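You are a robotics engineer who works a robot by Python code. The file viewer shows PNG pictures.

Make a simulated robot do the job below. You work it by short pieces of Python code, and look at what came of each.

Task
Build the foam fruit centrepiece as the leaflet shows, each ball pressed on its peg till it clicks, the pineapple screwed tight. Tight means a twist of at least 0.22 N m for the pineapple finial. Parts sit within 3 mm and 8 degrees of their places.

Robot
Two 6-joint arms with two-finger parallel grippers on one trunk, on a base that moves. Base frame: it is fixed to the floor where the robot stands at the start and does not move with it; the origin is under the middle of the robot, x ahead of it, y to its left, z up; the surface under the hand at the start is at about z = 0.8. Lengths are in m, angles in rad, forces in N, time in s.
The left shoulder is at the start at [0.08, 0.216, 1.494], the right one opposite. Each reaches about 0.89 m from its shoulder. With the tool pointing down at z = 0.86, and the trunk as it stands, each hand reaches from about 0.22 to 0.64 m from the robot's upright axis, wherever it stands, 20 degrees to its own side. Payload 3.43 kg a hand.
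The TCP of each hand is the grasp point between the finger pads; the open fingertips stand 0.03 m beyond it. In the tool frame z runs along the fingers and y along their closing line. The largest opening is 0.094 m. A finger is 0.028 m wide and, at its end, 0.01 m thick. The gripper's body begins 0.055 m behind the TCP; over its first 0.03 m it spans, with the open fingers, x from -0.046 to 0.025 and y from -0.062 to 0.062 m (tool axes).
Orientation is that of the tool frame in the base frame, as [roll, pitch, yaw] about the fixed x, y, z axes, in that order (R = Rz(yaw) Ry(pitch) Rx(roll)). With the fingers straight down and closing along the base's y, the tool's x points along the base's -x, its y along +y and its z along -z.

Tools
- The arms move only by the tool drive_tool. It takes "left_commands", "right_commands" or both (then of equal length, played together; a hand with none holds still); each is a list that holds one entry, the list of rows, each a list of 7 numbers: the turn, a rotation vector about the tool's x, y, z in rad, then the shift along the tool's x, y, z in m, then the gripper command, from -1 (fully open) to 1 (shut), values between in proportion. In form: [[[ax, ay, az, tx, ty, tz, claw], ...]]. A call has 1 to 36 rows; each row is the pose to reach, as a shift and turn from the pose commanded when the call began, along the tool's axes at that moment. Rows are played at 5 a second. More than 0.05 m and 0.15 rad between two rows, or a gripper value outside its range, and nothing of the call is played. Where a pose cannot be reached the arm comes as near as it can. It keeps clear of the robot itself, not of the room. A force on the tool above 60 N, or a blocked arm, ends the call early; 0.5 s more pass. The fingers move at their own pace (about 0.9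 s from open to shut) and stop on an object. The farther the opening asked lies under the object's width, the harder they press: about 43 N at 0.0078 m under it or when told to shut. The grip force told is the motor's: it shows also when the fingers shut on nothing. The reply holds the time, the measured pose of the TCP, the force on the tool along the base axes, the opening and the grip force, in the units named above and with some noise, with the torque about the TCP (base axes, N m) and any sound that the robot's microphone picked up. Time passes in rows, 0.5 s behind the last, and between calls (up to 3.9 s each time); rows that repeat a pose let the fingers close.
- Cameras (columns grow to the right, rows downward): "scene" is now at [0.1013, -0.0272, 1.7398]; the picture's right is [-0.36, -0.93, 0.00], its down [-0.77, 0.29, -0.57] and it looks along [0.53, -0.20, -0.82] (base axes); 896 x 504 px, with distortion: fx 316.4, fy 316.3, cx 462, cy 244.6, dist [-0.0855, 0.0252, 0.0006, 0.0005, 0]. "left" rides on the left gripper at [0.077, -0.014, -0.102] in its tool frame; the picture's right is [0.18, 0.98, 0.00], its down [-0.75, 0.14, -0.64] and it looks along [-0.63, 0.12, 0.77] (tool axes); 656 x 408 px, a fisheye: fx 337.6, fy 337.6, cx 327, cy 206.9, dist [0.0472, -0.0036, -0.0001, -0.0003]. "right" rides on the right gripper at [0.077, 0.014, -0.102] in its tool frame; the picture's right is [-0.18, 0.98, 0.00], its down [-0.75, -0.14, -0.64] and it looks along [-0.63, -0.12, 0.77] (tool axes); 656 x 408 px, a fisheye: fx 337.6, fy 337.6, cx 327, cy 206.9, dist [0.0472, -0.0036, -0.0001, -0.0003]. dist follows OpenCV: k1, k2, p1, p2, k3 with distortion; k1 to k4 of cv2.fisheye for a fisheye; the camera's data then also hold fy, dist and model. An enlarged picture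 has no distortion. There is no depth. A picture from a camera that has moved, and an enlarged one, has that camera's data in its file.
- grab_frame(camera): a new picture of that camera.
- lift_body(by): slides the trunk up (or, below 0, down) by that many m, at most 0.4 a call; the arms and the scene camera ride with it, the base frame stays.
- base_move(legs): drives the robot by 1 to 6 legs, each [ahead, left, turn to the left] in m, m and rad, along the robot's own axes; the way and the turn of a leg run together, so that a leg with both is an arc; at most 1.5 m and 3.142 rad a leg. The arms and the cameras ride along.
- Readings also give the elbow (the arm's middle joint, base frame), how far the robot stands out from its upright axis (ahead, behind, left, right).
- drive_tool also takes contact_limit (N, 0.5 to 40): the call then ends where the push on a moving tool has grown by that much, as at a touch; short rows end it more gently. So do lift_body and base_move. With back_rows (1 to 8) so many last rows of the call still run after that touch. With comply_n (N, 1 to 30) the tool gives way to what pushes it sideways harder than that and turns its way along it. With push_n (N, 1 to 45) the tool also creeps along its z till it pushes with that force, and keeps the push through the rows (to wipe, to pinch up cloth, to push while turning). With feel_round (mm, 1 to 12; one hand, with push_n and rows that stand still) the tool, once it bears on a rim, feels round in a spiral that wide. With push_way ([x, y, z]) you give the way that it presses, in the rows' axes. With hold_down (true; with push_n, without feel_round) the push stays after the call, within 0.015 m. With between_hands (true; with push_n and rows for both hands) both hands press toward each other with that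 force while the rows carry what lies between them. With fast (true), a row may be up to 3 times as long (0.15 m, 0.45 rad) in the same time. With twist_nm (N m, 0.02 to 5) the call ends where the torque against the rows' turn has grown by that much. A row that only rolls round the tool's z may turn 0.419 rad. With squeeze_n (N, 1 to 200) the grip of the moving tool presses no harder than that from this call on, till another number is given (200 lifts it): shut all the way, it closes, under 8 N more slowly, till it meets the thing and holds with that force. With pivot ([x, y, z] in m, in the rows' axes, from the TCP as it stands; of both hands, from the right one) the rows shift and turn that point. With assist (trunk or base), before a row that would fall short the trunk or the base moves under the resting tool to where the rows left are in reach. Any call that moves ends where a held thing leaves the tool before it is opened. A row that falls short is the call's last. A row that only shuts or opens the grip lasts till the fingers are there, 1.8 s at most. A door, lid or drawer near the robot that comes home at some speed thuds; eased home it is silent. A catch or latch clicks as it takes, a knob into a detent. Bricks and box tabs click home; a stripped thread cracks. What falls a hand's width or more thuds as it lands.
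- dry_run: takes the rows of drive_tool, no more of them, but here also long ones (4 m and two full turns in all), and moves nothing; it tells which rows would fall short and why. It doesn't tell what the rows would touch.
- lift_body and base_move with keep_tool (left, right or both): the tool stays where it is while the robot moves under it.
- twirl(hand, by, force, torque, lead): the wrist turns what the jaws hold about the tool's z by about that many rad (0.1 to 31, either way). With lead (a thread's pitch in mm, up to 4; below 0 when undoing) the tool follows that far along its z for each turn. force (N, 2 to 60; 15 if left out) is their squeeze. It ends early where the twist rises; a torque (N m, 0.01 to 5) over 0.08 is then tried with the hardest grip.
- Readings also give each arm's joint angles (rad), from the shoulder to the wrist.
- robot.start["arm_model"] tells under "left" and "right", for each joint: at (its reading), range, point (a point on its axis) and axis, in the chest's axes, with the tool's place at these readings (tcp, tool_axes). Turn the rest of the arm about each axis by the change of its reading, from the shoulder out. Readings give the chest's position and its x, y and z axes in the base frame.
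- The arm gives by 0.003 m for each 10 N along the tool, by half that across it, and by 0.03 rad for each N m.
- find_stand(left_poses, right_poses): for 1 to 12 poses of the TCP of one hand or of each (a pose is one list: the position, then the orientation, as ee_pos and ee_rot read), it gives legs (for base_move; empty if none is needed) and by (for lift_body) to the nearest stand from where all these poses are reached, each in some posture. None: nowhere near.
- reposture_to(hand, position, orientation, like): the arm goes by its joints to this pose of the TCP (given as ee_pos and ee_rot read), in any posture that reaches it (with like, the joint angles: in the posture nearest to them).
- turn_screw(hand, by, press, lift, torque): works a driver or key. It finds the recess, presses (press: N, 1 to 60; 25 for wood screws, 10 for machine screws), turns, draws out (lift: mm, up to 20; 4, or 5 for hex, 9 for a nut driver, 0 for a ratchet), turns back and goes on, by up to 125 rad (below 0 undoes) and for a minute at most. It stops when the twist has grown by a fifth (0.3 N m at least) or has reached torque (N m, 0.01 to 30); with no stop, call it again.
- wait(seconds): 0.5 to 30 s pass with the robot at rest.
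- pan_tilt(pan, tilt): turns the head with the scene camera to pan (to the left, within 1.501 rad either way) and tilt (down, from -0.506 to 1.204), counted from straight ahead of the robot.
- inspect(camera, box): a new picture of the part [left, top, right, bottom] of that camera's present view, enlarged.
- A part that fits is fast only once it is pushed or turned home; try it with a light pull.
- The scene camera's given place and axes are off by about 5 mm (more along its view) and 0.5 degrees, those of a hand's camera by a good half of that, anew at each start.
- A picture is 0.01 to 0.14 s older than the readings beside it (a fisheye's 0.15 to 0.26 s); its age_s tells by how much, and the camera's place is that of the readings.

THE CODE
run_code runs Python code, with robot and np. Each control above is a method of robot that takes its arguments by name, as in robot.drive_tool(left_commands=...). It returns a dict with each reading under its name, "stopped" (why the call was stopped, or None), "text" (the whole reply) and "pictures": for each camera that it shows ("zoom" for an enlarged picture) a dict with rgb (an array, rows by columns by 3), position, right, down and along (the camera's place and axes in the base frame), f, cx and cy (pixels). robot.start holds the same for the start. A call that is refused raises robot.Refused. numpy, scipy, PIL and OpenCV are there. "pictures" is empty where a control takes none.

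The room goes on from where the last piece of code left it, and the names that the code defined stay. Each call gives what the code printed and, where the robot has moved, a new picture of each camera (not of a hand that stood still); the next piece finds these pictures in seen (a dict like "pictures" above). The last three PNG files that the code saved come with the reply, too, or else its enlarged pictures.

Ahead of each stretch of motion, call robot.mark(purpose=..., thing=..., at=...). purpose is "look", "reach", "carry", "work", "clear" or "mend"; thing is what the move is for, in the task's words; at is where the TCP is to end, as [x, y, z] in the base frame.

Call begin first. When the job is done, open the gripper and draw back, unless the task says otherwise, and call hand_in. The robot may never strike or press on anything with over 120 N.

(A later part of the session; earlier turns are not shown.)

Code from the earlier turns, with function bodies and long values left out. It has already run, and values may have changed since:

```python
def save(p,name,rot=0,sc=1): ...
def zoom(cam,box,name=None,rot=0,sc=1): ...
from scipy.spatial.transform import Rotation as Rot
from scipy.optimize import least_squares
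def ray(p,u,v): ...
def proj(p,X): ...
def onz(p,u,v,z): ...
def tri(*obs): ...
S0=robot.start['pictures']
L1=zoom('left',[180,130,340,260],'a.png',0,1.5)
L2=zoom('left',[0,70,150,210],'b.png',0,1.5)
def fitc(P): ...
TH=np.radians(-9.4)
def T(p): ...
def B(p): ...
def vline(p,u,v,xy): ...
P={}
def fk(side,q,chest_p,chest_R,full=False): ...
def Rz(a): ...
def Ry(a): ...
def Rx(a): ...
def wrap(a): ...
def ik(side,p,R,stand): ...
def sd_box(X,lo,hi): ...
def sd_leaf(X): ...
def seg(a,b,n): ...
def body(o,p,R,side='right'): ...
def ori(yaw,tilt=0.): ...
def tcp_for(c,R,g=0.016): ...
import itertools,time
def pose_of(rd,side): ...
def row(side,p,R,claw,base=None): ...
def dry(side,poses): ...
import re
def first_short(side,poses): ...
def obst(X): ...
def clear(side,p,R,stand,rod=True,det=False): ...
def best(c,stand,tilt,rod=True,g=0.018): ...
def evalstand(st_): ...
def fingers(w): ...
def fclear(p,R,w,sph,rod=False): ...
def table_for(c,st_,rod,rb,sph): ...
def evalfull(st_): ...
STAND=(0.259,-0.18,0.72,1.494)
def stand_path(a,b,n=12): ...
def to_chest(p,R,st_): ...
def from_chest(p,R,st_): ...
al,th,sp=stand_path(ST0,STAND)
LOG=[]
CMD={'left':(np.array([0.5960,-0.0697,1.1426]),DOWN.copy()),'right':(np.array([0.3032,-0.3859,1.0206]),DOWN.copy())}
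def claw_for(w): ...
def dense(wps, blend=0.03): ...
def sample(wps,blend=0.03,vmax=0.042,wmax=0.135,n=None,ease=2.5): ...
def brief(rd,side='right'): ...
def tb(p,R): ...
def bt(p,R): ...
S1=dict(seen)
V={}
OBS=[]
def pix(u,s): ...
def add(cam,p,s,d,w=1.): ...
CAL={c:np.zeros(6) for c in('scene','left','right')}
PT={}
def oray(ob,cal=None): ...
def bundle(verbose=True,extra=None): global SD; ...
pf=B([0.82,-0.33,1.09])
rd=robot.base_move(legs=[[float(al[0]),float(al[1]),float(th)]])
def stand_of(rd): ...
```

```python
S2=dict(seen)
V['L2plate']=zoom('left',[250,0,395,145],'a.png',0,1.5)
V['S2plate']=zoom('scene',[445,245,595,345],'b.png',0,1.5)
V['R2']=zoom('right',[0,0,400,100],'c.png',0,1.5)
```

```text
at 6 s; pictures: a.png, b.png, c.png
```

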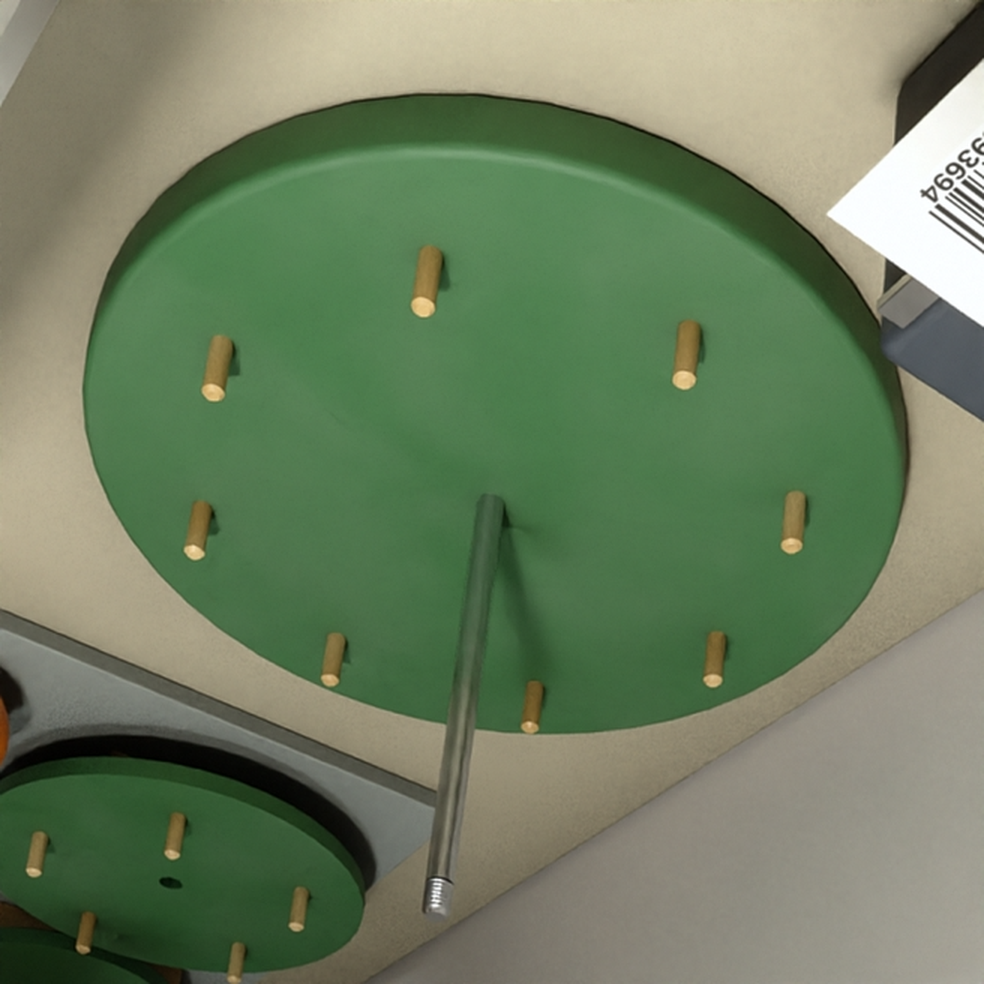

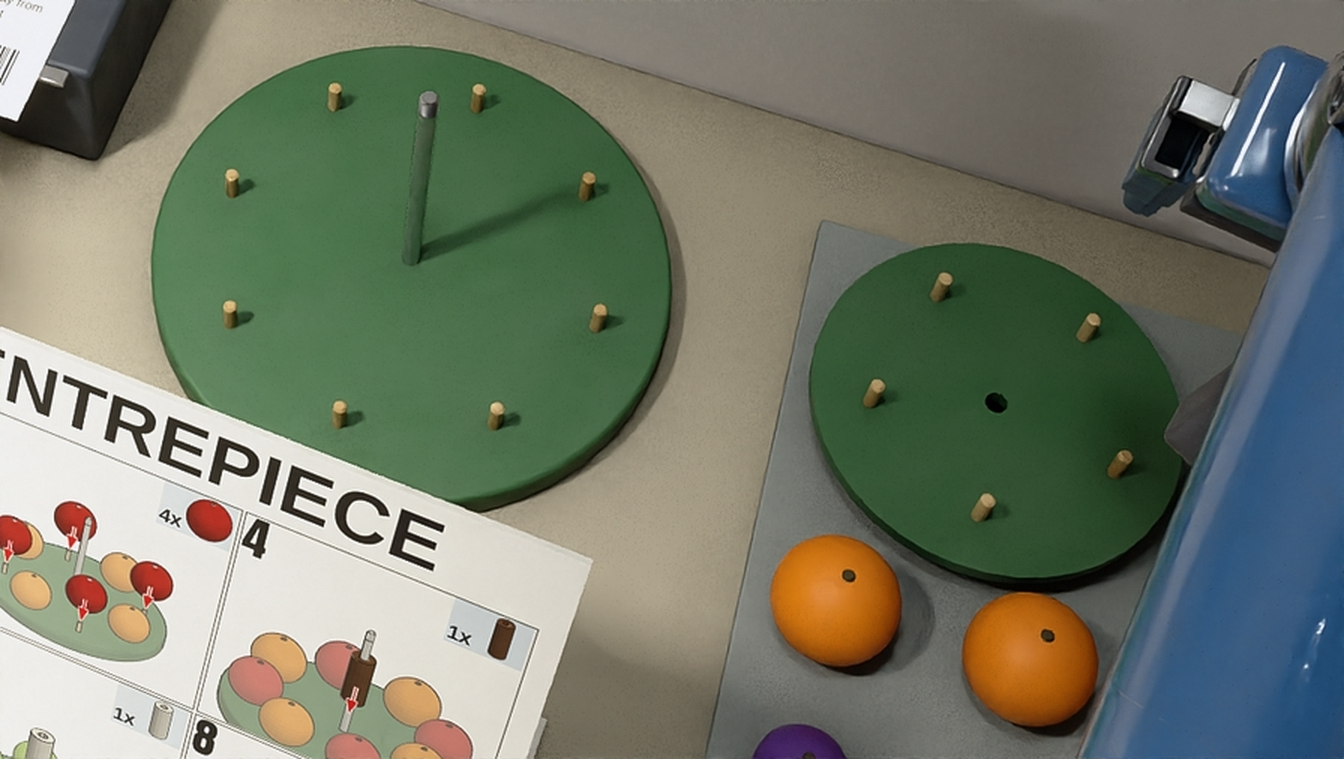

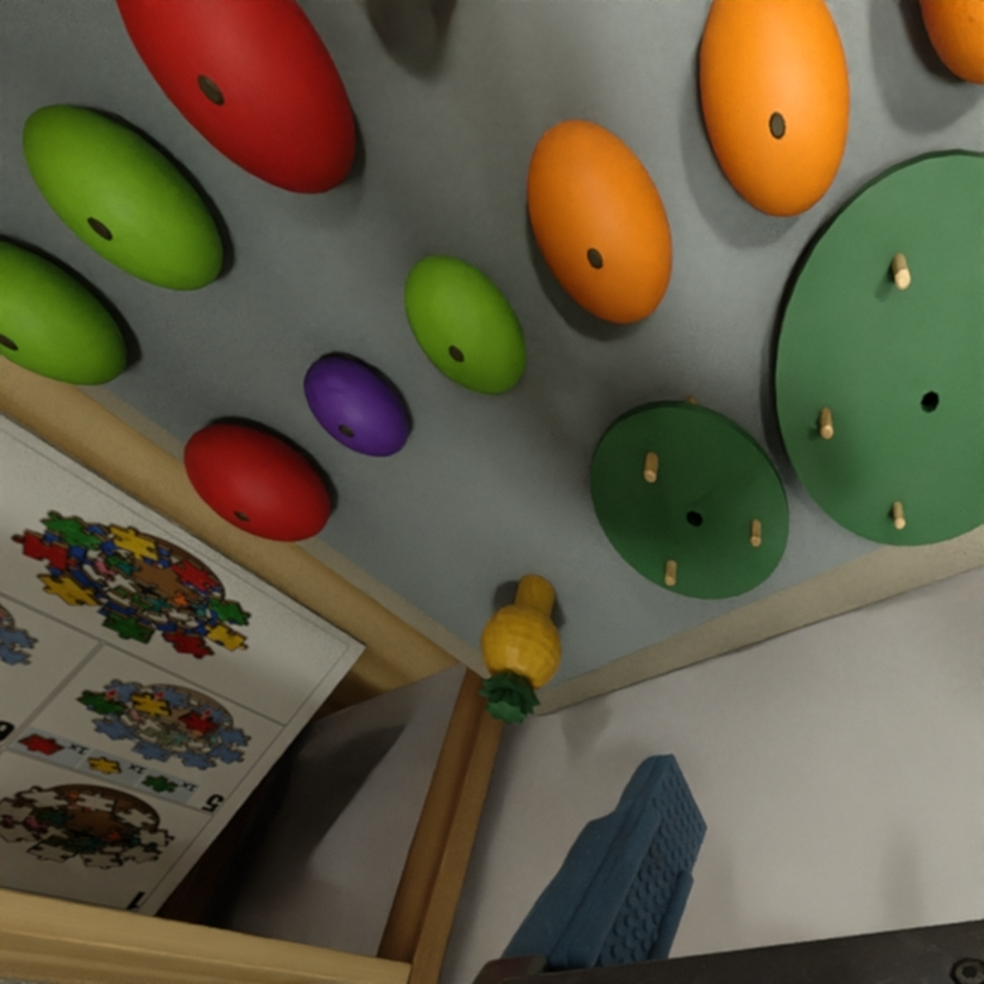

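```python
nOld=len(OBS)
add('left',V['L2plate'],1.5,{'b2':(423,309),'b1':(684,381),'b0':(792,547),'b7':(713,681),'b6':(530,728),'b5':(330,681),'b4':(194,553),'b3':(214,393),'rodtop':(436,910),'mh':(171,882),'m4':(172,855),'m0':(35,872),'m1':(84,948),'m2':(235,978),'m3':(297,927)})
add('scene',V['S2plate'],1.5,{'b0':(479,90),'b1':(335,89),'b2':(232,175),'b3':(229,306),'b4':(340,406),'b5':(497,407),'b6':(600,310),'b7':(589,178),'rodtop':(429,98),'mh':(996,402),'m0':(988,500),'m1':(1126,456),'m2':(1094,319),'m3':(945,278),'m4':(878,385),'do1':(849,576),'do2':(1048,636),'leafTR':(592,560)})
add('right',V['R2'],1.5,{'dr1':(210,90),'dg3':(99,229),'dg4':(456,354),'do3':(595,258),'do2':(778,125),'dp3':(346,430),'dr4':(241,516),'mh':(930,401),'th':(695,518),'m0':(902,281),'m1':(826,431),'m2':(899,523),'t0':(650,476),'t1':(670,581),'t2':(756,542)})
for ob in OBS[nOld:]:
    if ob['n'] in PT and ob['n'] in('b2','b6','mh','do2','dr4','m0'):
        o,d=oray(ob);v=PT[ob['n']]-o;print(ob['cam'],ob['n'],T(v-d*(v@d))*1000)
bundle()
for n in sorted(PT): print(n,T(PT[n]),(SD[n]*1000).round(1))
```

```text
left b2 [63.5074 27.3537  2.4258]
left b6 [-58.7813 -30.7352  -5.7471]
left mh [-0.8224 -0.3046  0.0139]
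left m0 [-1.6322 -0.5084  0.0983]
scene b2 [0.1281 0.8004 0.2553]
scene b6 [-0.0331  0.8454  0.0132]
scene mh [-0.2112  1.145  -0.2906]
scene m0 [-0.346   1.6458 -0.4345]
scene do2 [-0.0355  1.165  -0.238 ]
right do2 [-1.3147  0.1895 -0.2485]
right dr4 [-2.1321  0.7259 -1.3354]
right mh [-0.8011  0.0688 -0.3978]
right m0 [-1.9257  1.3965 -0.6301]
scene [ -2.9472   5.0452 -11.8531  13.2542  -5.5444   1.7851] sd [1.7 2.2 1.2 1.4 1.9 1.4]
left [ 3.2787  0.0569 -1.308  -0.1661 -2.3857 -4.1756] sd [0.8 1.6 0.9 1.3 2.  1.1]
right [ 3.6708 -0.4224 -8.9252 -3.8548  0.7228  2.7364] sd [1.5 1.7 1.1 2.3 2.3 2. ]
rms mm 12.238867443203834 worst [('left', 'b6', np.float64(65.6)), ('left', 'b2', np.float64(65.0)), ('left', 'b1', np.float64(50.8)), ('left', 'b5', np.float64(49.7)), ('left', 'b7', np.float64(31.9))]
b0 [ 0.9605 -0.014   0.798 ] [1.  1.3 2.8]
b1 [0.9091 0.0439 0.8396] [1.3 1.  2.4]
b2 [0.8492 0.0715 0.8394] [1.1 0.9 2.4]
b3 [0.7711 0.0428 0.8687] [1.2 1.2 2.2]
b4 [ 0.7577 -0.0134  0.8505] [0.7 1.  3.1]
b5 [ 0.7872 -0.0743  0.8384] [1.5 1.1 2.3]
b6 [ 0.8463 -0.1028  0.8378] [1.1 1.1 2.2]
b7 [ 0.9394 -0.0745  0.8072] [4.9 1.4 2.7]
blkBL [ 0.5161 -0.3524  0.8726] [1.2 1.  2. ]
blkFL [ 0.4469 -0.3502  0.8736] [1.2 0.9 2. ]
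dg2 [ 0.6187 -0.389   0.8538] [1.9 1.4 2.8]
dg3 [ 0.6984 -0.5403  0.8546] [1.6 1.6 2.3]
dg4 [ 0.7656 -0.4593  0.855 ] [1.6 1.5 2.4]
dg5 [ 0.7026 -0.6181  0.8542] [2.5 2.7 3.2]
do1 [ 0.7533 -0.2274  0.8622] [2.1 1.3 3.9]
do2 [ 0.7566 -0.3043  0.8637] [1.2 1.2 2.2]
do3 [ 0.7611 -0.3816  0.8634] [1.3 1.5 2.3]
do4 [ 0.6267 -0.5439  0.8622] [2.3 2.4 3.2]
dp2 [ 0.6858 -0.3079  0.8499] [1.4 1.6 2.6]
dp3 [ 0.7696 -0.5364  0.8499] [1.8 2.2 2.9]
dr1 [ 0.6937 -0.4628  0.863 ] [1.5 1.4 2.2]
dr4 [ 0.7735 -0.6139  0.8632] [1.8 1.9 2.4]
leafTR [ 0.6329 -0.1319  1.0674] [0.9 0.8 1.7]
m0 [ 0.8103 -0.2739  0.8525] [1.  1.2 2. ]
m1 [ 0.8501 -0.3232  0.852 ] [1.1 1.3 2.1]
m2 [ 0.9091 -0.3006  0.8518] [1.1 1.4 2.1]
m3 [ 0.9057 -0.2375  0.8522] [1.  1.3 2. ]
m4 [ 0.8449 -0.2214  0.8523] [0.9 1.2 2. ]
mh [ 0.8639 -0.2711  0.8367] [1.  1.3 2.1]
redtop [ 0.4831 -0.4011  0.9992] [1.3 0.9 1.9]
rodbase [ 0.8489 -0.0161  0.8215] [1.  1.  2.3]
rodtop [ 0.8487 -0.0156  0.9535] [0.6 0.9 1.8]
t0 [ 0.8349 -0.4158  0.8535] [1.4 1.6 2.2]
t1 [ 0.8907 -0.4444  0.8529] [2.  2.3 2.8]
t2 [ 0.8878 -0.3826  0.8531] [1.8 1.9 2.7]
th [ 0.8715 -0.4147  0.8372] [1.8 2.1 2.8]
white [ 0.6887 -0.3846  0.8631] [1.3 1.4 2.1]
yeltop [ 0.4774 -0.4871  1.0295] [1.5 1.2 1.9]
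at 6 s; pictures: none, as the robot has not moved
```

```python
for ob in OBS[nOld:]:
    if ob['cam']=='left' and re.fullmatch(r'b\d',ob['n']): ob['n']='b%d'%((int(ob['n'][1])+1)%8)
CAL={c:np.zeros(6) for c in('scene','left','right')}
bundle()
for n in sorted(PT): print(n,T(PT[n]),(SD[n]*1000).round(1))
Pb=np.array([T(PT['b%d'%i]) for i in range(8)]);c,rr=fitc(Pb);print(c,rr,np.degrees(np.arctan2(Pb[:,1]-c[1],Pb[:,0]-c[0]))-45*np.arange(8))
```

```text
scene [ -2.1515   6.5006 -11.9313  13.7006  -5.5059   1.9464] sd [1.6 2.1 1.1 1.3 1.8 1.3]
left [ 1.4521 -0.8788 -1.3273 -0.0949  0.0854 -3.6239] sd [0.6 1.6 0.8 1.1 1.7 1. ]
right [ 2.5997 -1.3812 -7.8426 -3.7138  0.195   2.8079] sd [1.5 1.6 1.  2.3 2.3 2. ]
rms mm 0.4633796513302269 worst [('left', 'm1', np.float64(1.4)), ('left', 'm2', np.float64(1.2)), ('left', 'rodtop', np.float64(1.1)), ('left', 'm3', np.float64(1.1)), ('left', 'm0', np.float64(1.1))]
b0 [ 0.9364 -0.0193  0.8355] [0.7 1.2 1.9]
b1 [0.9129 0.0436 0.8353] [0.6 1.  1.8]
b2 [0.8518 0.0712 0.8352] [0.5 0.9 1.9]
b3 [0.7885 0.0479 0.8358] [0.5 0.9 1.9]
b4 [ 0.761  -0.0134  0.8354] [0.6 0.9 1.9]
b5 [ 0.7842 -0.0757  0.8362] [0.7 1.  1.9]
b6 [ 0.8453 -0.1036  0.8363] [0.7 1.  1.9]
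b7 [ 0.9085 -0.0803  0.8358] [0.7 1.2 1.9]
blkBL [ 0.5157 -0.3535  0.8708] [1.2 0.9 1.9]
blkFL [ 0.4464 -0.3513  0.8718] [1.2 0.8 1.9]
dg2 [ 0.6184 -0.3902  0.852 ] [1.9 1.3 2.7]
dg3 [ 0.6984 -0.5419  0.8526] [1.6 1.5 2.2]
dg4 [ 0.7658 -0.4608  0.853 ] [1.5 1.5 2.3]
dg5 [ 0.7025 -0.6198  0.8523] [2.5 2.7 3.2]
do1 [ 0.7536 -0.2286  0.86  ] [2.1 1.3 3.8]
do2 [ 0.7568 -0.3055  0.8617] [1.1 1.1 2.1]
do3 [ 0.7614 -0.383   0.8613] [1.3 1.4 2.2]
do4 [ 0.6264 -0.5453  0.8605] [2.3 2.3 3.1]
dp2 [ 0.6859 -0.3091  0.8481] [1.4 1.5 2.5]
dp3 [ 0.7697 -0.5381  0.8478] [1.8 2.1 2.9]
dr1 [ 0.6938 -0.4642  0.861 ] [1.5 1.3 2.1]
dr4 [ 0.7736 -0.6156  0.8612] [1.8 1.9 2.3]
leafTR [ 0.6323 -0.1329  1.0665] [0.9 0.7 1.6]
m0 [ 0.8106 -0.2751  0.8507] [1.  1.1 1.9]
m1 [ 0.8505 -0.3244  0.8501] [1.  1.3 1.9]
m2 [ 0.9097 -0.3018  0.8499] [1.  1.3 1.9]
m3 [ 0.9062 -0.2387  0.8503] [0.9 1.3 1.9]
m4 [ 0.8452 -0.2225  0.8504] [0.9 1.1 1.9]
mh [ 0.8643 -0.2723  0.8348] [0.9 1.2 1.9]
redtop [ 0.4826 -0.4023  0.9977] [1.3 0.8 1.7]
rodbase [ 0.8494 -0.0169  0.8192] [0.9 1.  2.1]
rodtop [ 0.8487 -0.0166  0.9521] [0.6 0.9 1.7]
t0 [ 0.8354 -0.4172  0.8514] [1.3 1.5 2. ]
t1 [ 0.8918 -0.4463  0.8501] [1.9 2.2 2.7]
t2 [ 0.8886 -0.3842  0.8505] [1.8 1.9 2.6]
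th [ 0.8723 -0.4164  0.8345] [1.8 2.  2.7]
white [ 0.6887 -0.3859  0.8613] [1.2 1.3 2. ]
yeltop [ 0.4771 -0.4885  1.0279] [1.5 1.1 1.7]
[ 0.8486 -0.0162] 0.08769548388658037 [  -2.0493   -2.0636   -2.0433   -1.7964   -1.8287 -362.2529 -362.189  -361.9743]
at 6 s; pictures: none, as the robot has not moved
```

```python
A_=np.array(rd['chest axes']).T;U_,_,Vt_=np.linalg.svd(A_);A_=U_@Vt_
A0=np.array([[1,0,0.0002],[0,1,0],[-0.0002,0,1.]]);U_,_,Vt_=np.linalg.svd(A0);A0=U_@Vt_
for s in CMD:
    p_,R_=CMD[s];CMD[s]=(np.array(rd['chest position'])+A_@A0.T@(p_-[-0.0008,-0.001,1.4941]),A_@A0.T@R_)
    pm,Rm=pose_of(rd,s);print(s,(pm-CMD[s][0])*1000,Rot.from_matrix(Rm@CMD[s][1].T).as_rotvec()*1000)
STAND=stand_of(rd)
C0=np.array([0.8486,-0.0162]);ZP=0.8195
LA=np.array([0.476,0,0.803]);LB=np.array([0.633,0,1.069]);LD=(LB-LA)/np.linalg.norm(LB-LA);LN=np.array([LD[2],0,-LD[0]])
def sd_leaf(X):
    Y=np.stack([(X-LA)@LD,X[:,1],(X-LA)@LN],1)
    return sd_box(Y,[0,-0.136,-0.002],[np.linalg.norm(LB-LA),0.275,0.005])
def obst(X):
    return {'leaf':sd_leaf(X),'red':sd_box(X,[0.466,-0.419,0.8],[0.499,-0.386,1.0]),'yel':sd_box(X,[0.457,-0.508,0.8],[0.498,-0.469,1.03]),
      'block':sd_box(X,[0.44,-0.545,0.8],[0.518,-0.35,0.873]),'wall':0.995-X[:,0],'shelf':X[:,1]+0.675,'printer':sd_box(X,[0.82,0.135,0.8],[0.97,0.26,0.89]),
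      'table':sd_box(X,[0.408,-0.675,0.7],[1.0,0.7,0.805])}
RAD={'o':0.025,'r':0.0255,'g':0.021,'p':0.0185};ZM=0.8105
BALL={}
for n in P:
    if 'd'+n in PT: c=T(PT['d'+n])
    else:
        ob=[o for o in OBS if o['n']=='d'+n][0];o,d=oray(ob);c=T(o+d*(ZM+2*RAD[n[0]]-o[2])/d[2])
    BALL[n]=np.array([c[0],c[1],ZM+RAD[n[0]]])
print(BALL)
pegA=[np.radians(-2.0+45*i) for i in range(8)]
peg0=[np.array([C0[0]+0.0877*np.cos(a),C0[1]+0.0877*np.sin(a),ZP+0.025]) for a in pegA]
TILT=np.radians(np.arange(-36,41,6));YAW=np.radians(np.arange(-130,181,10))
PG=[table_for(peg0[i],STAND,True,0.0255,[np.r_[peg0[(i+k_)%8],0.0255] for k_ in(-1,1)] if i%2 else []) for i in range(8)]
PK={n:table_for(BALL[n],STAND,False,RAD[n[0]],[np.r_[BALL[m],RAD[m[0]]] for m in P if m!=n and not(n[0]!='o' and m[0]=='o')]) for n in P if n[0] in 'or'}
print('tilt ',' '.join('%9d'%round(np.degrees(t)) for t in TILT))
for n,M in [('peg%d'%i,PG[i]) for i in range(8)]+sorted(PK.items()):
    print('%-5s'%n,' '.join('%4d@%-4d'%(max(-99,round(M[i].max()*1000)),round(np.degrees(YAW[M[i].argmax()]))) for i in range(len(TILT))))
```

```text
left [ 2.7763 -1.945  -0.0059] [ 0.6964  0.6612 -0.8277]
right [ 0.8832 -0.7324 -0.8453] [-4.4274 -2.3896  1.7958]
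{'o1': array([ 0.7536, -0.2286,  0.8355]), 'o2': array([ 0.7568, -0.3055,  0.8355]), 'o3': array([ 0.7614, -0.383 ,  0.8355]), 'g4': array([ 0.7658, -0.4608,  0.8315]), 'p3': array([ 0.7697, -0.5381,  0.829 ]), 'r4': array([ 0.7736, -0.6156,  0.836 ]), 'p1': array([ 0.6814, -0.232 ,  0.829 ]), 'p2': array([ 0.6859, -0.3091,  0.829 ]), 'r1': array([ 0.6938, -0.4642,  0.836 ]), 'g3': array([ 0.6984, -0.5419,  0.8315]), 'g5': array([ 0.7025, -0.6198,  0.8315]), 'g1': array([ 0.6106, -0.2353,  0.8315]), 'g2': array([ 0.6184, -0.3902,  0.8315]), 'r2': array([ 0.6215, -0.467 ,  0.836 ]), 'o4': array([ 0.6264, -0.5453,  0.8355]), 'r3': array([ 0.6299, -0.6221,  0.836 ])}
tilt        -36       -30       -24       -18       -12        -6         0         6        12        18        24        30        36
peg0    24@-120   21@-120   17@-130   15@150     5@-110    1@-100  -99@-130   10@-10    18@-20    20@-20    15@-30    18@50     22@50  
peg1    10@-100   10@-100   15@-110   15@-110   14@-110  -99@-130  -99@-130  -99@-130   14@70     15@70     15@70     10@80     10@80  
peg2    -1@-70     4@-70    11@-70    21@-70    30@-80    36@-110    8@-120   35@60     24@-20    19@110    14@-30     4@110    -1@110 
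peg3     2@-70    -3@-60     9@-20    15@-20    27@60     15@40     -2@-120   13@-120   23@-120   15@160     9@160    -3@120     2@110 
peg4    23@-70    16@80     22@50      5@30     -9@30    -19@60    -27@-130  -19@-120  -11@-130    1@-120   20@-120   12@140    23@110 
peg5    37@-40    38@-50    36@-50    26@-60    14@-60     3@-60    -9@-130    3@120    14@120    26@120    34@140    33@140    32@130 
peg6    80@-90    72@-80    61@-80    50@-30    43@-40    33@-40    20@-130   32@130    44@120    54@120    63@110    72@100    80@90  
peg7    29@-130   34@-130   39@-130   34@-130   30@-120   24@-110   26@20     30@30     32@40     33@50     32@40     34@50     33@40  
o1      41@-90    41@-90    41@-90    42@50     46@50     48@50     50@-130   48@-130   46@-130   42@-130   41@90     41@90     41@90  
o2      39@-90    39@-90    40@50     43@50     44@50     46@50     42@-130   46@-130   44@-130   43@-130   40@-130   39@90     39@90  
o3      70@-70    74@-70    69@-70    68@70     69@-60    69@-60    54@-120   69@120    69@120    68@-110   69@110    74@110    70@110 
o4      30@10     33@50     36@50     35@50     38@-40    38@50     34@-130   38@-130   37@-130   35@-130   36@-130   33@-130   29@180 
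r1      44@10     45@10     45@10     45@10     45@10     45@-30    30@-130   44@180    44@180    44@180    43@180    43@180    42@180 
r2      43@0      43@0      43@0      39@-30    28@-40     8@-60   -13@-130    8@120    26@150    39@170    43@180    43@180    43@180 
r3      29@40     34@50     27@50     15@50      7@40      0@40      9@-90    18@-90    28@-90    30@-90    30@-90    25@-100   27@-130
r4      37@50     37@50     34@50     21@50     14@40      7@40     20@-90    29@-90    33@-90    32@-90    32@-90    32@-90    34@-130
at 6 s; pictures: none, as the robot has not moved
```

```python
def pen(M): return np.where(M<0.008,100,np.maximum(0,0.028-M)*120)
OR=Rot.from_matrix(np.array([ori(y,t) for t in TILT for y in YAW]));nY=len(YAW)
TT=np.repeat(TILT,nY);YY=np.tile(YAW,len(TILT))
DD=np.hypot(YY[:,None]-YY[None],TT[:,None]-TT[None])*0.5
SAME=np.where(TT[:,None]==TT[None],DD,1e3)
def seqopt(pairs,y0,t0_,PK,PG):
    c=np.hypot(YY-y0,TT-t0_)*0.5;back=[]
    for i,(b_,g_) in enumerate(pairs):
        if i: m=c[:,None]+DD;back.append(m.argmin(0));c=m.min(0)
        c=c+pen(PK[b_]).ravel()+0.3*np.abs(TT)
        m=c[:,None]+SAME;back.append(m.argmin(0));c=m.min(0)+pen(PG[g_]).ravel()
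    j=c.argmin();tot=c[j];path=[j]
    for bk in back[::-1]: j=bk[j];path.append(j)
    return tot,path[::-1]
def show(pairs,path,PK,PG):
    out=[]
    for i,(b_,g_) in enumerate(pairs):
        a_,c_=path[2*i],path[2*i+1]
        out.append((b_,g_,round(np.degrees(TT[a_])),round(np.degrees(YY[a_])),round(np.degrees(YY[c_]))))
        print(out[-1],round(PK[b_].ravel()[a_],3),round(PG[g_].ravel()[c_],3))
    return out
t0=time.time();bo=[]
for perm in itertools.permutations(['o1','o2','o3','o4']):
    for order in ([6,0,2,4],[6,4,2,0]):
        pairs=list(zip(perm,order));bo.append(seqopt(pairs,np.radians(-10),np.radians(25),PK,PG)+(pairs,))
bo.sort(key=lambda x:x[0]);print(bo[0][0]);PLAN=show(bo[0][2],bo[0][1],PK,PG)
br=[];j=bo[0][1][-1]
for perm in itertools.permutations(['r1','r2','r3','r4']):
    for order in ([3,1,7,5],[1,3,5,7],[3,5,7,1],[5,3,1,7],[3,5,1,7],[5,3,7,1]):
        pairs=list(zip(perm,order));br.append(seqopt(pairs,YY[j],TT[j],PK,PG)+(pairs,))
br.sort(key=lambda x:x[0]);print(br[0][0]);PLAN+=show(br[0][2],br[0][1],PK,PG);print(time.time()-t0)
```

```text
3.0033090318129045
('o4', 6, -6, -40, -40) 0.038 0.033
('o1', 4, -36, -70, -70) 0.035 0.023
('o2', 2, -12, -90, -90) 0.039 0.029
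('o3', 0, -36, -120, -120) 0.038 0.024
5.3834836784741125
('r4', 3, 12, -100, -120) 0.027 0.023
('r3', 1, 12, -90, 10) 0.028 0.013
('r1', 7, 0, 20, 20) 0.03 0.026
('r2', 5, -24, -30, -30) 0.038 0.031
1.170060634613037
at 6 s; pictures: none, as the robot has not moved
```

```python
SPH={n:np.r_[BALL[n],RAD[n[0]]] for n in BALL}
# upright cylinders: x,y,r,z0,z1
wh=T(PT['white']);ob=[o for o in OBS if o['n']=='brown'][0];o,d=oray(ob);brn=T(o+d*(0.868-o[2])/d[2]);print(brn)
CYL={'white':[wh[0],wh[1],0.0105,0.81,0.862],'brown':[0.6145,-0.3125,0.0105,0.81,0.87],'mid':[0.8643,-0.2723,0.079,0.81,0.835],'top':[0.8723,-0.4164,0.056,0.81,0.835],
     'midp':[0.8643,-0.2723,0.058,0.81,0.851],'topp':[0.8723,-0.4164,0.04,0.81,0.851],'pine':[0.885,-0.555,0.024,0.81,0.925],'rod':[C0[0],C0[1],0.004,0.81,0.953],'plate':[C0[0],C0[1],0.117,0.8,ZP]}
HB2=np.array([[x,y,-0.055] for x in np.linspace(-0.046,0.025,6) for y in np.linspace(-0.062,0.062,9)]+[[x,y,z] for x in(-0.046,0.027) for y in np.linspace(-0.062,0.062,9) for z in(-0.075,-0.095,-0.12)]+[[x,y,z] for x in(-0.022,0.002) for y in(-0.062,0.062) for z in(-0.075,-0.095,-0.12)])
def sd_small(X,sph,cyl):
    out={}
    if sph:
        S_=np.array(list(sph.values()));D_=(np.linalg.norm(X[:,None]-S_[None,:,:3],axis=2)-S_[None,:,3]);out.update(zip(sph,D_.T))
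    for n,(x,y,r_,z0,z1) in cyl.items():
        a_=np.hypot(X[:,0]-x,X[:,1]-y)-r_;b_=np.maximum(X[:,2]-z1,z0-X[:,2]);out[n]=np.hypot(np.maximum(a_,0),np.maximum(b_,0))+np.minimum(np.maximum(a_,b_),0)
    return out
def full(p,R,w,sph,cyl,held=None,skip=(),stand=None):
    # p,R in table axes. returns dict of clearances: arm (big things), hand body (small things), fingers, held thing
    st_=stand or STAND;o=ik('right',p,R,st_)
    if o is None: return {'reach':-1}
    X,rad=body(o,np.array(p),R);d={n:(v-rad).min() for n,v in obst(X).items()};d['wall']+=0.008;d['shelf']+=0.008;d['table']+=0.03
    e=Rz(st_[2]).T@(o['U1']-np.array([st_[0],st_[1],0]));d['self']=np.hypot(max(e[0]-0.02,0),e[1])-0.16+0.02
    q=o['q'];d['ext']=(0.683-o['D'])*2+0.005;d['q6']=(2.0+q[5])*0.3+0.01;d['sing']=(-q[5]-0.2)*0.3;d['q4']=(2.56-q[3])*0.3;d['q1']=(1.86-abs(q[0]))*0.3;d['q7']=(3.0-abs(q[6]))*0.3
    Xh=np.vstack([HB2@R.T+p,X[-2:],X[20:25]]);rh=np.r_[np.zeros(len(HB2)),0.025,0.025,[0.045]*5]
    for n,v in sd_small(Xh,sph,cyl).items(): d['h:'+n]=(v-rh).min()+0.012
    Xf=fingers(w)@R.T+p
    for n,v in sd_small(Xf,{k_:v for k_,v in sph.items() if k_ not in skip},{k_:v for k_,v in cyl.items() if k_ not in skip and k_!='plate'}).items(): d['f:'+n]=v.min()*2+0.012
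    for n,v in obst(Xf).items():
        if n!='table': d['f:'+n]=v.min()+0.005
    if held is not None:
        Hs=np.array(held);Xb=Hs[:,:3]@R.T+p
        for n,v in sd_small(Xb,{k_:v for k_,v in sph.items() if k_ not in skip},{k_:v for k_,v in cyl.items() if k_ not in skip and k_!='plate'}).items(): d['b:'+n]=(v-Hs[:,3]).min()*1.3+0.008
        for n,v in obst(Xb).items():
            if n!='table': d['b:'+n]=(v-Hs[:,3]).min()+0.005
    return d
def worst(d): n=min(d,key=d.get);return round(float(d[n]),3),n
G=0.018
def tab(c,w,sph,cyl,skip=()):
    M=np.zeros((len(TILT),len(YAW)))
    for i,t in enumerate(TILT):
        for j,y in enumerate(YAW):
            R_=ori(y,t);M[i,j]=min(full(tcp_for(c,R_,G),R_,w,sph,cyl,skip=skip).values())
    return M
TILT=np.radians(np.arange(-24,25,6));YAW=np.radians(np.arange(-130,181,10))
nY=len(YAW);TT=np.repeat(TILT,nY);YY=np.tile(YAW,len(TILT));DD=np.hypot(YY[:,None]-YY[None],TT[:,None]-TT[None])*0.5;SAME=np.where(TT[:,None]==TT[None],DD,1e3)
t0=time.time()
PG=[tab(peg0[i],0.059,{str(j):np.r_[peg0[j],0.0255] for j in range(8) if j!=i and (i%2 or j%2==0)},CYL) for i in range(8)]
PK={n:tab(BALL[n],0.066,{m:v for m,v in SPH.items() if m!=n and not(n[0]!='o' and m[0]=='o')},CYL) for n in BALL if n[0] in 'or'}
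print(time.time()-t0)
for n,M in [('peg%d'%i,PG[i]) for i in range(8)]+sorted(PK.items()):
    print('%-5s'%n,' '.join('%4d@%-4d'%(max(-99,round(M[i].max()*1000)),round(np.degrees(YAW[M[i].argmax()]))) for i in range(len(TILT))))
bo=[]
for perm in itertools.permutations(['o1','o2','o3','o4']):
    for order in ([6,0,2,4],[6,4,2,0],[6,2,0,4],[6,0,4,2]):
        if perm[0]=='o4': continue
        pairs=list(zip(perm,order));bo.append(seqopt(pairs,np.radians(-10),np.radians(25),PK,PG)+(pairs,))
bo.sort(key=lambda x:x[0])
for b_ in bo[:3]: print(b_[0]);show(b_[2],b_[1],PK,PG)
br=[];j=bo[0][1][-1]
for perm in itertools.permutations(['r1','r2','r3','r4']):
    for order in itertools.permutations([1,3,5,7]):
        pairs=list(zip(perm,order));br.append(seqopt(pairs,YY[j],TT[j],PK,PG)+(pairs,))
br.sort(key=lambda x:x[0])
for b_ in br[:2]: print(b_[0]);show(b_[2],b_[1],PK,PG)
```

```text
[ 0.615  -0.3127  0.868 ]
9.135829210281372
peg0    15@-130   12@150     3@-110   -1@-110  -99@-130    8@-10    16@-20    18@20     14@-30 
peg1    13@-100   15@-110   13@-120  -99@-130  -99@-130  -99@-130   14@10     15@70     13@80  
peg2    10@-70    16@-80    27@-90    34@-110    7@-120   34@60     20@-10    18@110    13@-30 
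peg3     8@-20    15@-20    26@60     15@40     -2@-120   13@-120   23@-120   15@160     8@160 
peg4    20@60      5@30     -9@30    -20@60    -27@-130  -20@-120  -11@-130    0@-120   20@-120
peg5    36@-50    25@-60    14@-60     3@-60   -10@-130    3@120    14@120    25@120    34@130 
peg6    58@-90    49@-30    43@-40    33@-40    20@-130   32@130    44@120    54@120    59@120 
peg7    36@-130   32@-130   28@-120   23@-110   27@20     28@30     30@40     31@50     33@50  
o1      33@-50    36@-50    41@140    43@140    43@-40    43@-40    41@-40    36@130    33@130 
o2      27@40     29@40     31@40     34@40     33@40     28@40     20@-130   20@-130   21@-130
o3      44@-50    50@-50    55@-50    56@-50    55@-50    56@130    55@130    49@130    44@120 
o4      36@50     35@50     37@50     38@-40    34@-130   38@-130   37@-130   35@-130   36@-130
r1      40@10     41@10     42@40     42@-30    31@-130   39@180    39@180    38@180    38@180 
r2      35@0      35@-40    28@-40     8@-60   -13@-130    8@120    26@150    34@170    38@180 
r3      21@60     13@50      5@40     -2@40      9@-90    18@-90    28@-90    30@-90    29@-90 
r4      20@40     19@50     12@40      5@40     18@-90    27@-90    28@-90    28@-90    28@-90 
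4.0358885173543335
('o3', 6, -6, -20, -20) 0.028 0.031
('o1', 0, 18, -10, 20) 0.027 0.018
('o2', 2, 6, 40, 50) 0.028 0.03
('o4', 4, -24, 50, 60) 0.036 0.02
4.120688475733133
('o1', 6, 24, -10, 40) 0.027 0.03
('o3', 0, 18, 50, 20) 0.037 0.018
('o2', 2, 6, 40, 50) 0.028 0.03
('o4', 4, -24, 50, 60) 0.036 0.02
4.2047455279980115
('o2', 6, -6, 0, 0) 0.026 0.029
('o1', 0, 18, -10, 20) 0.027 0.018
('o3', 2, 6, 50, 50) 0.041 0.03
('o4', 4, -24, 50, 60) 0.036 0.02
5.506334502361074
('r1', 7, 0, 20, 20) 0.031 0.027
('r2', 5, -24, -30, -30) 0.034 0.03
('r4', 3, 12, -90, -120) 0.028 0.023
('r3', 1, 18, -90, 10) 0.03 0.015
5.512149292399654
('r1', 7, 0, 20, 20) 0.031 0.027
('r2', 5, -24, -30, -30) 0.034 0.03
('r3', 3, 12, -90, -120) 0.028 0.023
('r4', 1, 18, -90, 10) 0.028 0.015
at 6 s; pictures: none, as the robot has not moved
```

```python
V['fa']=zoom('right',[165,135,255,235],'a.png',0,1.4)
V['fb']=zoom('right',[400,100,500,200],'b.png',0,1.4)
def camR(p):
    U,_,Vt=np.linalg.svd(np.stack([p['right'],p['down'],p['along']],1));return U@Vt
MS=[]
def note_mount(rd,p):
    pm,Rm=pose_of(rd,'right');MS.append(np.r_[Rm.T@(np.array(p['position'])-pm),Rot.from_matrix(Rm.T@camR(p)).as_rotvec()])
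note_mount(robot.start,S0['right']);note_mount(LOG[0],S1['right']);note_mount(LOG[1],S2['right'])
print(np.array(MS))
print(Rot.from_rotvec(np.mean(MS,0)[3:]).as_matrix().T)
```

```text
[[ 0.0779  0.015  -0.1007 -0.5042 -0.609   1.6759]
 [ 0.0779  0.0147 -0.1017 -0.5044 -0.6077  1.6763]
 [ 0.0758  0.0147 -0.1022 -0.5068 -0.607   1.6747]]
[[-0.1832  0.9831 -0.    ]
 [-0.7544 -0.1406 -0.6412]
 [-0.6303 -0.1174  0.7674]]
at 6 s; pictures: a.png, b.png
```

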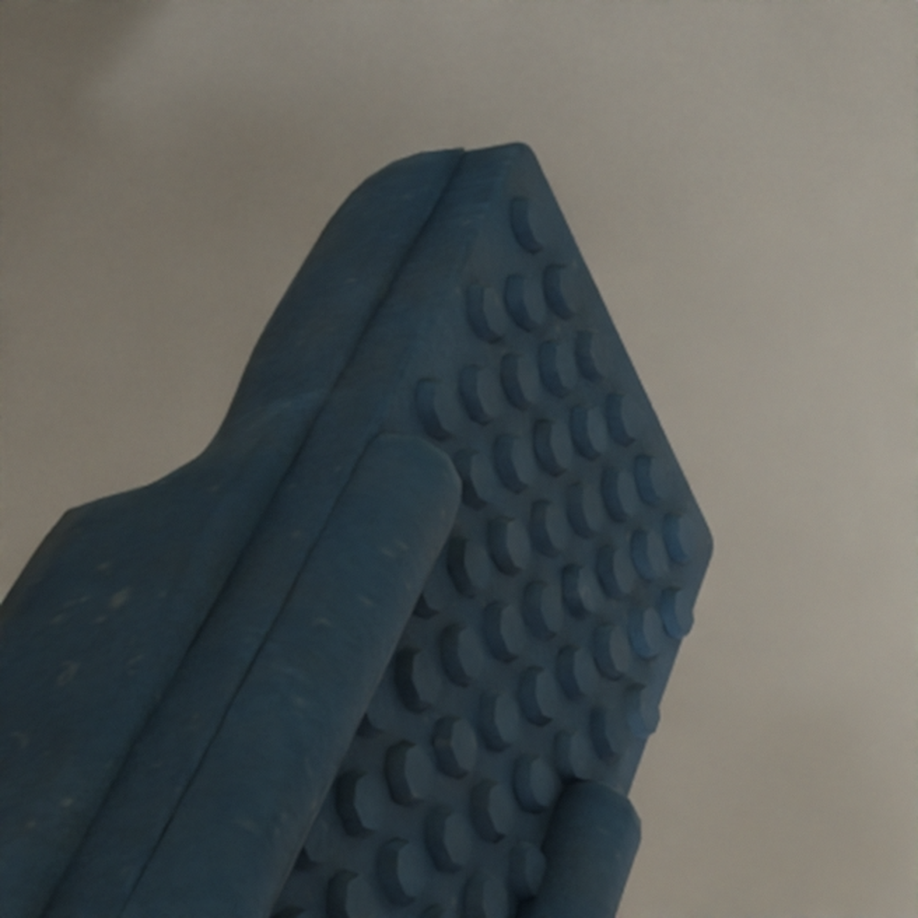

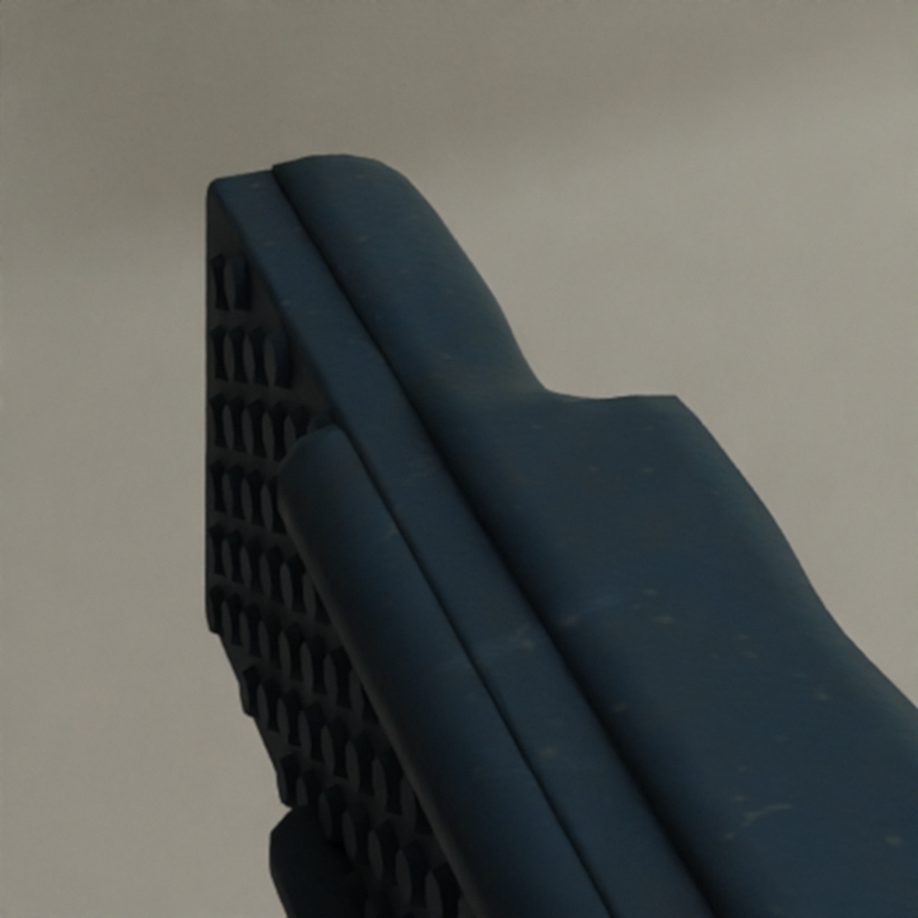

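```python
Mr=Rot.from_rotvec(np.mean(MS,0)[3:]).as_matrix();Mp=np.mean(MS,0)[:3]
def cray(p,u,v,s=1):
    c=np.array([(pix(u,s)-p['cx'])/p['f'],(pix(v,s)-p['cy'])/p['f'],1.]);return c/np.linalg.norm(c)
FR=[cray(V['fa'],526,143,1.4),cray(V['fb'],207,181,1.4),cray(V['fa'],715,543,1.4),cray(V['fb'],205,627,1.4)]
def fres(x):
    R_=Mr@Rot.from_rotvec(x[3:6]).as_matrix();o=Mp+Mr@x[:3];w,hx=x[6],x[7]
    X=np.array([[hx,-w,0.03],[hx,w,0.03],[-hx,-w,0.03],[-hx,w,0.03]]);v=(X-o)@R_;v/=np.linalg.norm(v,axis=1)[:,None]
    return np.r_[(v-np.array(FR)).ravel()/0.001,x[:3]/0.004,x[3:6]/0.005,(w-0.0475)/0.001,(hx-0.014)/0.001]
s=least_squares(fres,np.r_[np.zeros(6),0.047,0.014],x_scale=0.001);print(s.x*1000,s.fun.round(1));print('bundle',CAL['right']*1000)
print('cam in tool',Mp+Mr@s.x[:3],'given',Mp)
```

```text
[ 2.8934 -0.7848 -1.2283 -1.3855 -3.6266 -4.1801 47.3017 13.8707] [-0.1 -2.  -0.4  0.3  1.7  0.4  0.1  2.5  0.1 -0.3 -2.3 -0.2  0.7 -0.2 -0.3 -0.3 -0.7 -0.8 -0.2 -0.1]
bundle [ 2.5997 -1.3812 -7.8426 -3.7138  0.195   2.8079]
cam in tool [ 0.078   0.0179 -0.102 ] given [ 0.0772  0.0148 -0.1015]
at 6 s; pictures: none, as the robot has not moved
```

```python
for i,ob in enumerate(OBS): ob['old']=i<nOld
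OFF=np.zeros(3)
def oray(ob,cal=None):
    x=(cal or CAL)[ob['cam']];o=ob['o']+ob['R']@x[:3];d=ob['R']@Rot.from_rotvec(x[3:]).apply(ob['c'])
    if ob.get('old'): o=Rz(OFF[2])@o+[OFF[0],OFF[1],0];d=Rz(OFF[2])@d
    return o,d
from scipy.sparse import lil_matrix
def bundle(verbose=True):
    global OFF,SD
    names=sorted({o['n'] for o in OBS});ok=[]
    for n in names:
        A=np.zeros((3,3));b=np.zeros(3)
        for ob in OBS:
            if ob['n']==n: o,d=oray(ob);M=np.eye(3)-np.outer(d,d);A+=M;b+=M@o
        if np.linalg.eigvalsh(A)[0]>0.003: PT[n]=np.linalg.solve(A,b);ok.append(n)
    ix={n:i for i,n in enumerate(ok)};ob=[o for o in OBS if o['n'] in ix];cams=list(CAL)
    ci=np.array([cams.index(o['cam']) for o in ob]);pi=np.array([ix[o['n']] for o in ob]);O=np.array([o['o'] for o in ob]);Rr=np.array([o['R'] for o in ob]);Cc=np.array([o['c'] for o in ob]);sg=np.array([o['sig'] for o in ob])
    old=np.array([bool(o.get('old')) for o in ob]);sg=sg*np.where(old,1.5,1)
    pri=np.array([[0.005,0.005,0.008,0.009,0.009,0.009],[0.003,0.003,0.004,0.005,0.005,0.005],[0.003,0.003,0.004,0.005,0.005,0.005]])
    def res(x,raw=False):
        cal=x[:18].reshape(3,6);off=x[18:21];fw=x[21:24];X=x[24:].reshape(-1,3)[pi]
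        X=np.where(old[:,None],(X-[off[0],off[1],0])@Rz(off[2]),X)
        v=np.einsum('nji,nj->ni',Rr,X-O)-cal[ci,:3];dist=np.linalg.norm(v,axis=1)
        e=np.cross(v/dist[:,None],Rot.from_rotvec(cal[ci,3:]).apply(Cc))
        if raw: return np.linalg.norm(e,axis=1)*dist
        R_=Mr@Rot.from_rotvec(cal[2,3:]).as_matrix();o=Mp+Mr@cal[2,:3];w,hx,hz=fw
        F=(np.array([[hx,-w,hz],[hx,w,hz],[-hx,-w,hz],[-hx,w,hz]])-o)@R_;F/=np.linalg.norm(F,axis=1)[:,None]
        return np.r_[(e/np.hypot(sg,0.00015/dist)[:,None]).ravel(),(cal/pri).ravel(),off/[0.005,0.005,0.004],(F-np.array(FR)).ravel()/0.002,(fw-[0.0473,0.014,0.03])/0.001]
    x0=np.r_[np.concatenate([CAL[c] for c in cams]),OFF,0.0473,0.014,0.03,np.concatenate([PT[n] for n in ok])]
    s=least_squares(res,x0,loss='soft_l1',f_scale=2.,x_scale=0.001,max_nfev=40)
    for i,c in enumerate(cams): CAL[c]=s.x[6*i:6*i+6]
    OFF=s.x[18:21]
    for n,i in ix.items(): PT[n]=s.x[24+3*i:27+3*i]
    e=res(s.x,True);sd=np.sqrt(np.diag(np.linalg.inv(s.jac.T@s.jac)));SD={n:sd[24+3*i:27+3*i] for n,i in ix.items()}
    if verbose:
        for i,c in enumerate(cams): print(c,(CAL[c]*1000).round(1),'sd',(sd[6*i:6*i+6]*1000).round(1))
        print('off',OFF*1000,'fing',s.x[21:24]*1000,'rms mm',round(np.sqrt((e**2).mean())*1000,2),'worst',[(ob[i]['cam'],ob[i]['n'],round(float(e[i])*1000,1)) for i in np.argsort(-e)[:5]])
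bundle()
for n in ('b0','b2','b4','b6','rodtop','do1','do2','do3','do4'): print(n,T(PT[n]),(SD[n]*1000).round(1))
def tool(p):
    R_=camR(p)@Mr.T;return bt(np.array(p['position'])-R_@Mp,R_)
def now():
    return tool(robot.grab_frame(camera='right')['pictures']['right'])
def check(poses,w,held=None,skip=(),show=True):
    ws=np.broadcast_to(w,len(poses));res=[worst(full(p_,R_,w_,SPH,CYL,held,skip)) for (p_,R_),w_ in zip(poses,ws)]
    if show: print('clear',min(res),[r_ for r_ in res if r_[0]<0.02])
    return min(res)[0]
def rows_of(poses,ws,base):
    ws=np.broadcast_to(ws,len(poses))
    return [row('right',p_,R_,claw_for(w_),base) for (p_,R_),w_ in zip(poses,ws)]
def drive(poses,ws,base,mark=None,quiet=False,**kw):
    global rd,STAND
    rc=[rows_of(poses,ws,base)]
    d=robot.dry_run(right_commands=rc)
    if 'every row is in reach' not in d['text']: raise RuntimeError(d['text'])
    if mark: robot.mark(purpose=mark[0],thing=mark[1],at=[float(x) for x in B(poses[-1][0])])
    rd=robot.drive_tool(right_commands=rc,**kw);LOG.append(rd);STAND=stand_of(rd)
    if not quiet: brief(rd)
    return rd
def up(p,h): return np.array(p)+[0,0,h]
cur=now();print(cur[0])
Rg=ori(np.radians(-10),np.radians(24));pg=tcp_for(BALL['o1'],Rg,G)
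path=sample([cur,(up(pg,0.06),Rg)]);ws=np.linspace(0.094,0.068,len(path))
if check(path,ws)>0.012:
    drive(path,ws,cur,('reach','first orange'))
    n_=now();print('err mm',(n_[0]-path[-1][0])*1000,Rot.from_matrix(n_[1]@Rg.T).as_rotvec()*1000,rd['pictures'].keys())
```

```text
scene [  0.9   6.1 -14.   13.3  -8.3  -1.4] sd [2.6 1.9 1.8 1.7 2.4 1.8]
left [ 1.1 -0.3 -2.1  0.4  2.6 -5.1] sd [0.9 1.1 0.8 1.5 2.3 1.5]
right [ 1.6 -0.4 -5.4 -3.2  4.1 -0.1] sd [0.6 0.7 1.6 2.7 3.  2.1]
off [-0.8775 -3.7678  3.2258] fing [48.5083 14.2704 29.9785] rms mm 0.44 worst [('left', 'm3', 1.3), ('left', 'rodtop', 1.2), ('left', 'm1', 1.1), ('scene', 'leafTR', 1.0), ('left', 'm0', 1.0)]
b0 [ 0.9376 -0.0193  0.8346] [0.8 0.7 1.4]
b2 [0.8522 0.0711 0.8342] [0.5 0.6 1.2]
b4 [ 0.7615 -0.0142  0.8346] [0.5 0.8 1.3]
b6 [ 0.8464 -0.1043  0.8354] [0.7 0.7 1.3]
rodtop [ 0.8496 -0.017   0.9514] [0.6 0.6 1.2]
do1 [ 0.7548 -0.2301  0.8597] [2.4 1.3 4.7]
do2 [ 0.7588 -0.3074  0.8608] [1.2 1.  1.9]
do3 [ 0.7638 -0.3848  0.8608] [1.4 1.5 2.2]
do4 [ 0.63   -0.5488  0.8596] [3.  3.4 3.9]
[ 0.8201 -0.3222  1.0912]
clear (0.012, 'self') [(0.018, 'self'), (0.012, 'self'), (0.013, 'self'), (0.018, 'self')]
at 6 s; pictures: none, as the robot has not moved
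```

```python
path=sample([cur,(np.array([0.80,-0.25,1.0]),ori(np.radians(-10),np.radians(24))),(up(pg,0.06),Rg)],blend=0.08);ws=np.linspace(0.094,0.068,len(path))
if check(path,ws)>0.015:
    drive(path,ws,cur,('reach','first orange'))
    n_=now();print('err mm',(n_[0]-path[-1][0])*1000,Rot.from_matrix(n_[1]@Rg.T).as_rotvec()*1000,rd['pictures'].keys())
```

```text
clear (0.024, 'self') []
t 8.3 stop None | tcp(T) [ 0.7464 -0.2276  0.9114] F(T) [-0.1  0.6 -0.2] Tq [0.04, 0.0, 0.0] open 0.0685 grip 0.1 H 1.4939
   > right joints allow a turn about the tool's z of: [2.443, -3.491]
err mm [ 0.6377 -0.1218 -0.1363] [-4.3998  1.8294 -7.2736] dict_keys([])
at 8 s; pictures: scene, right
```

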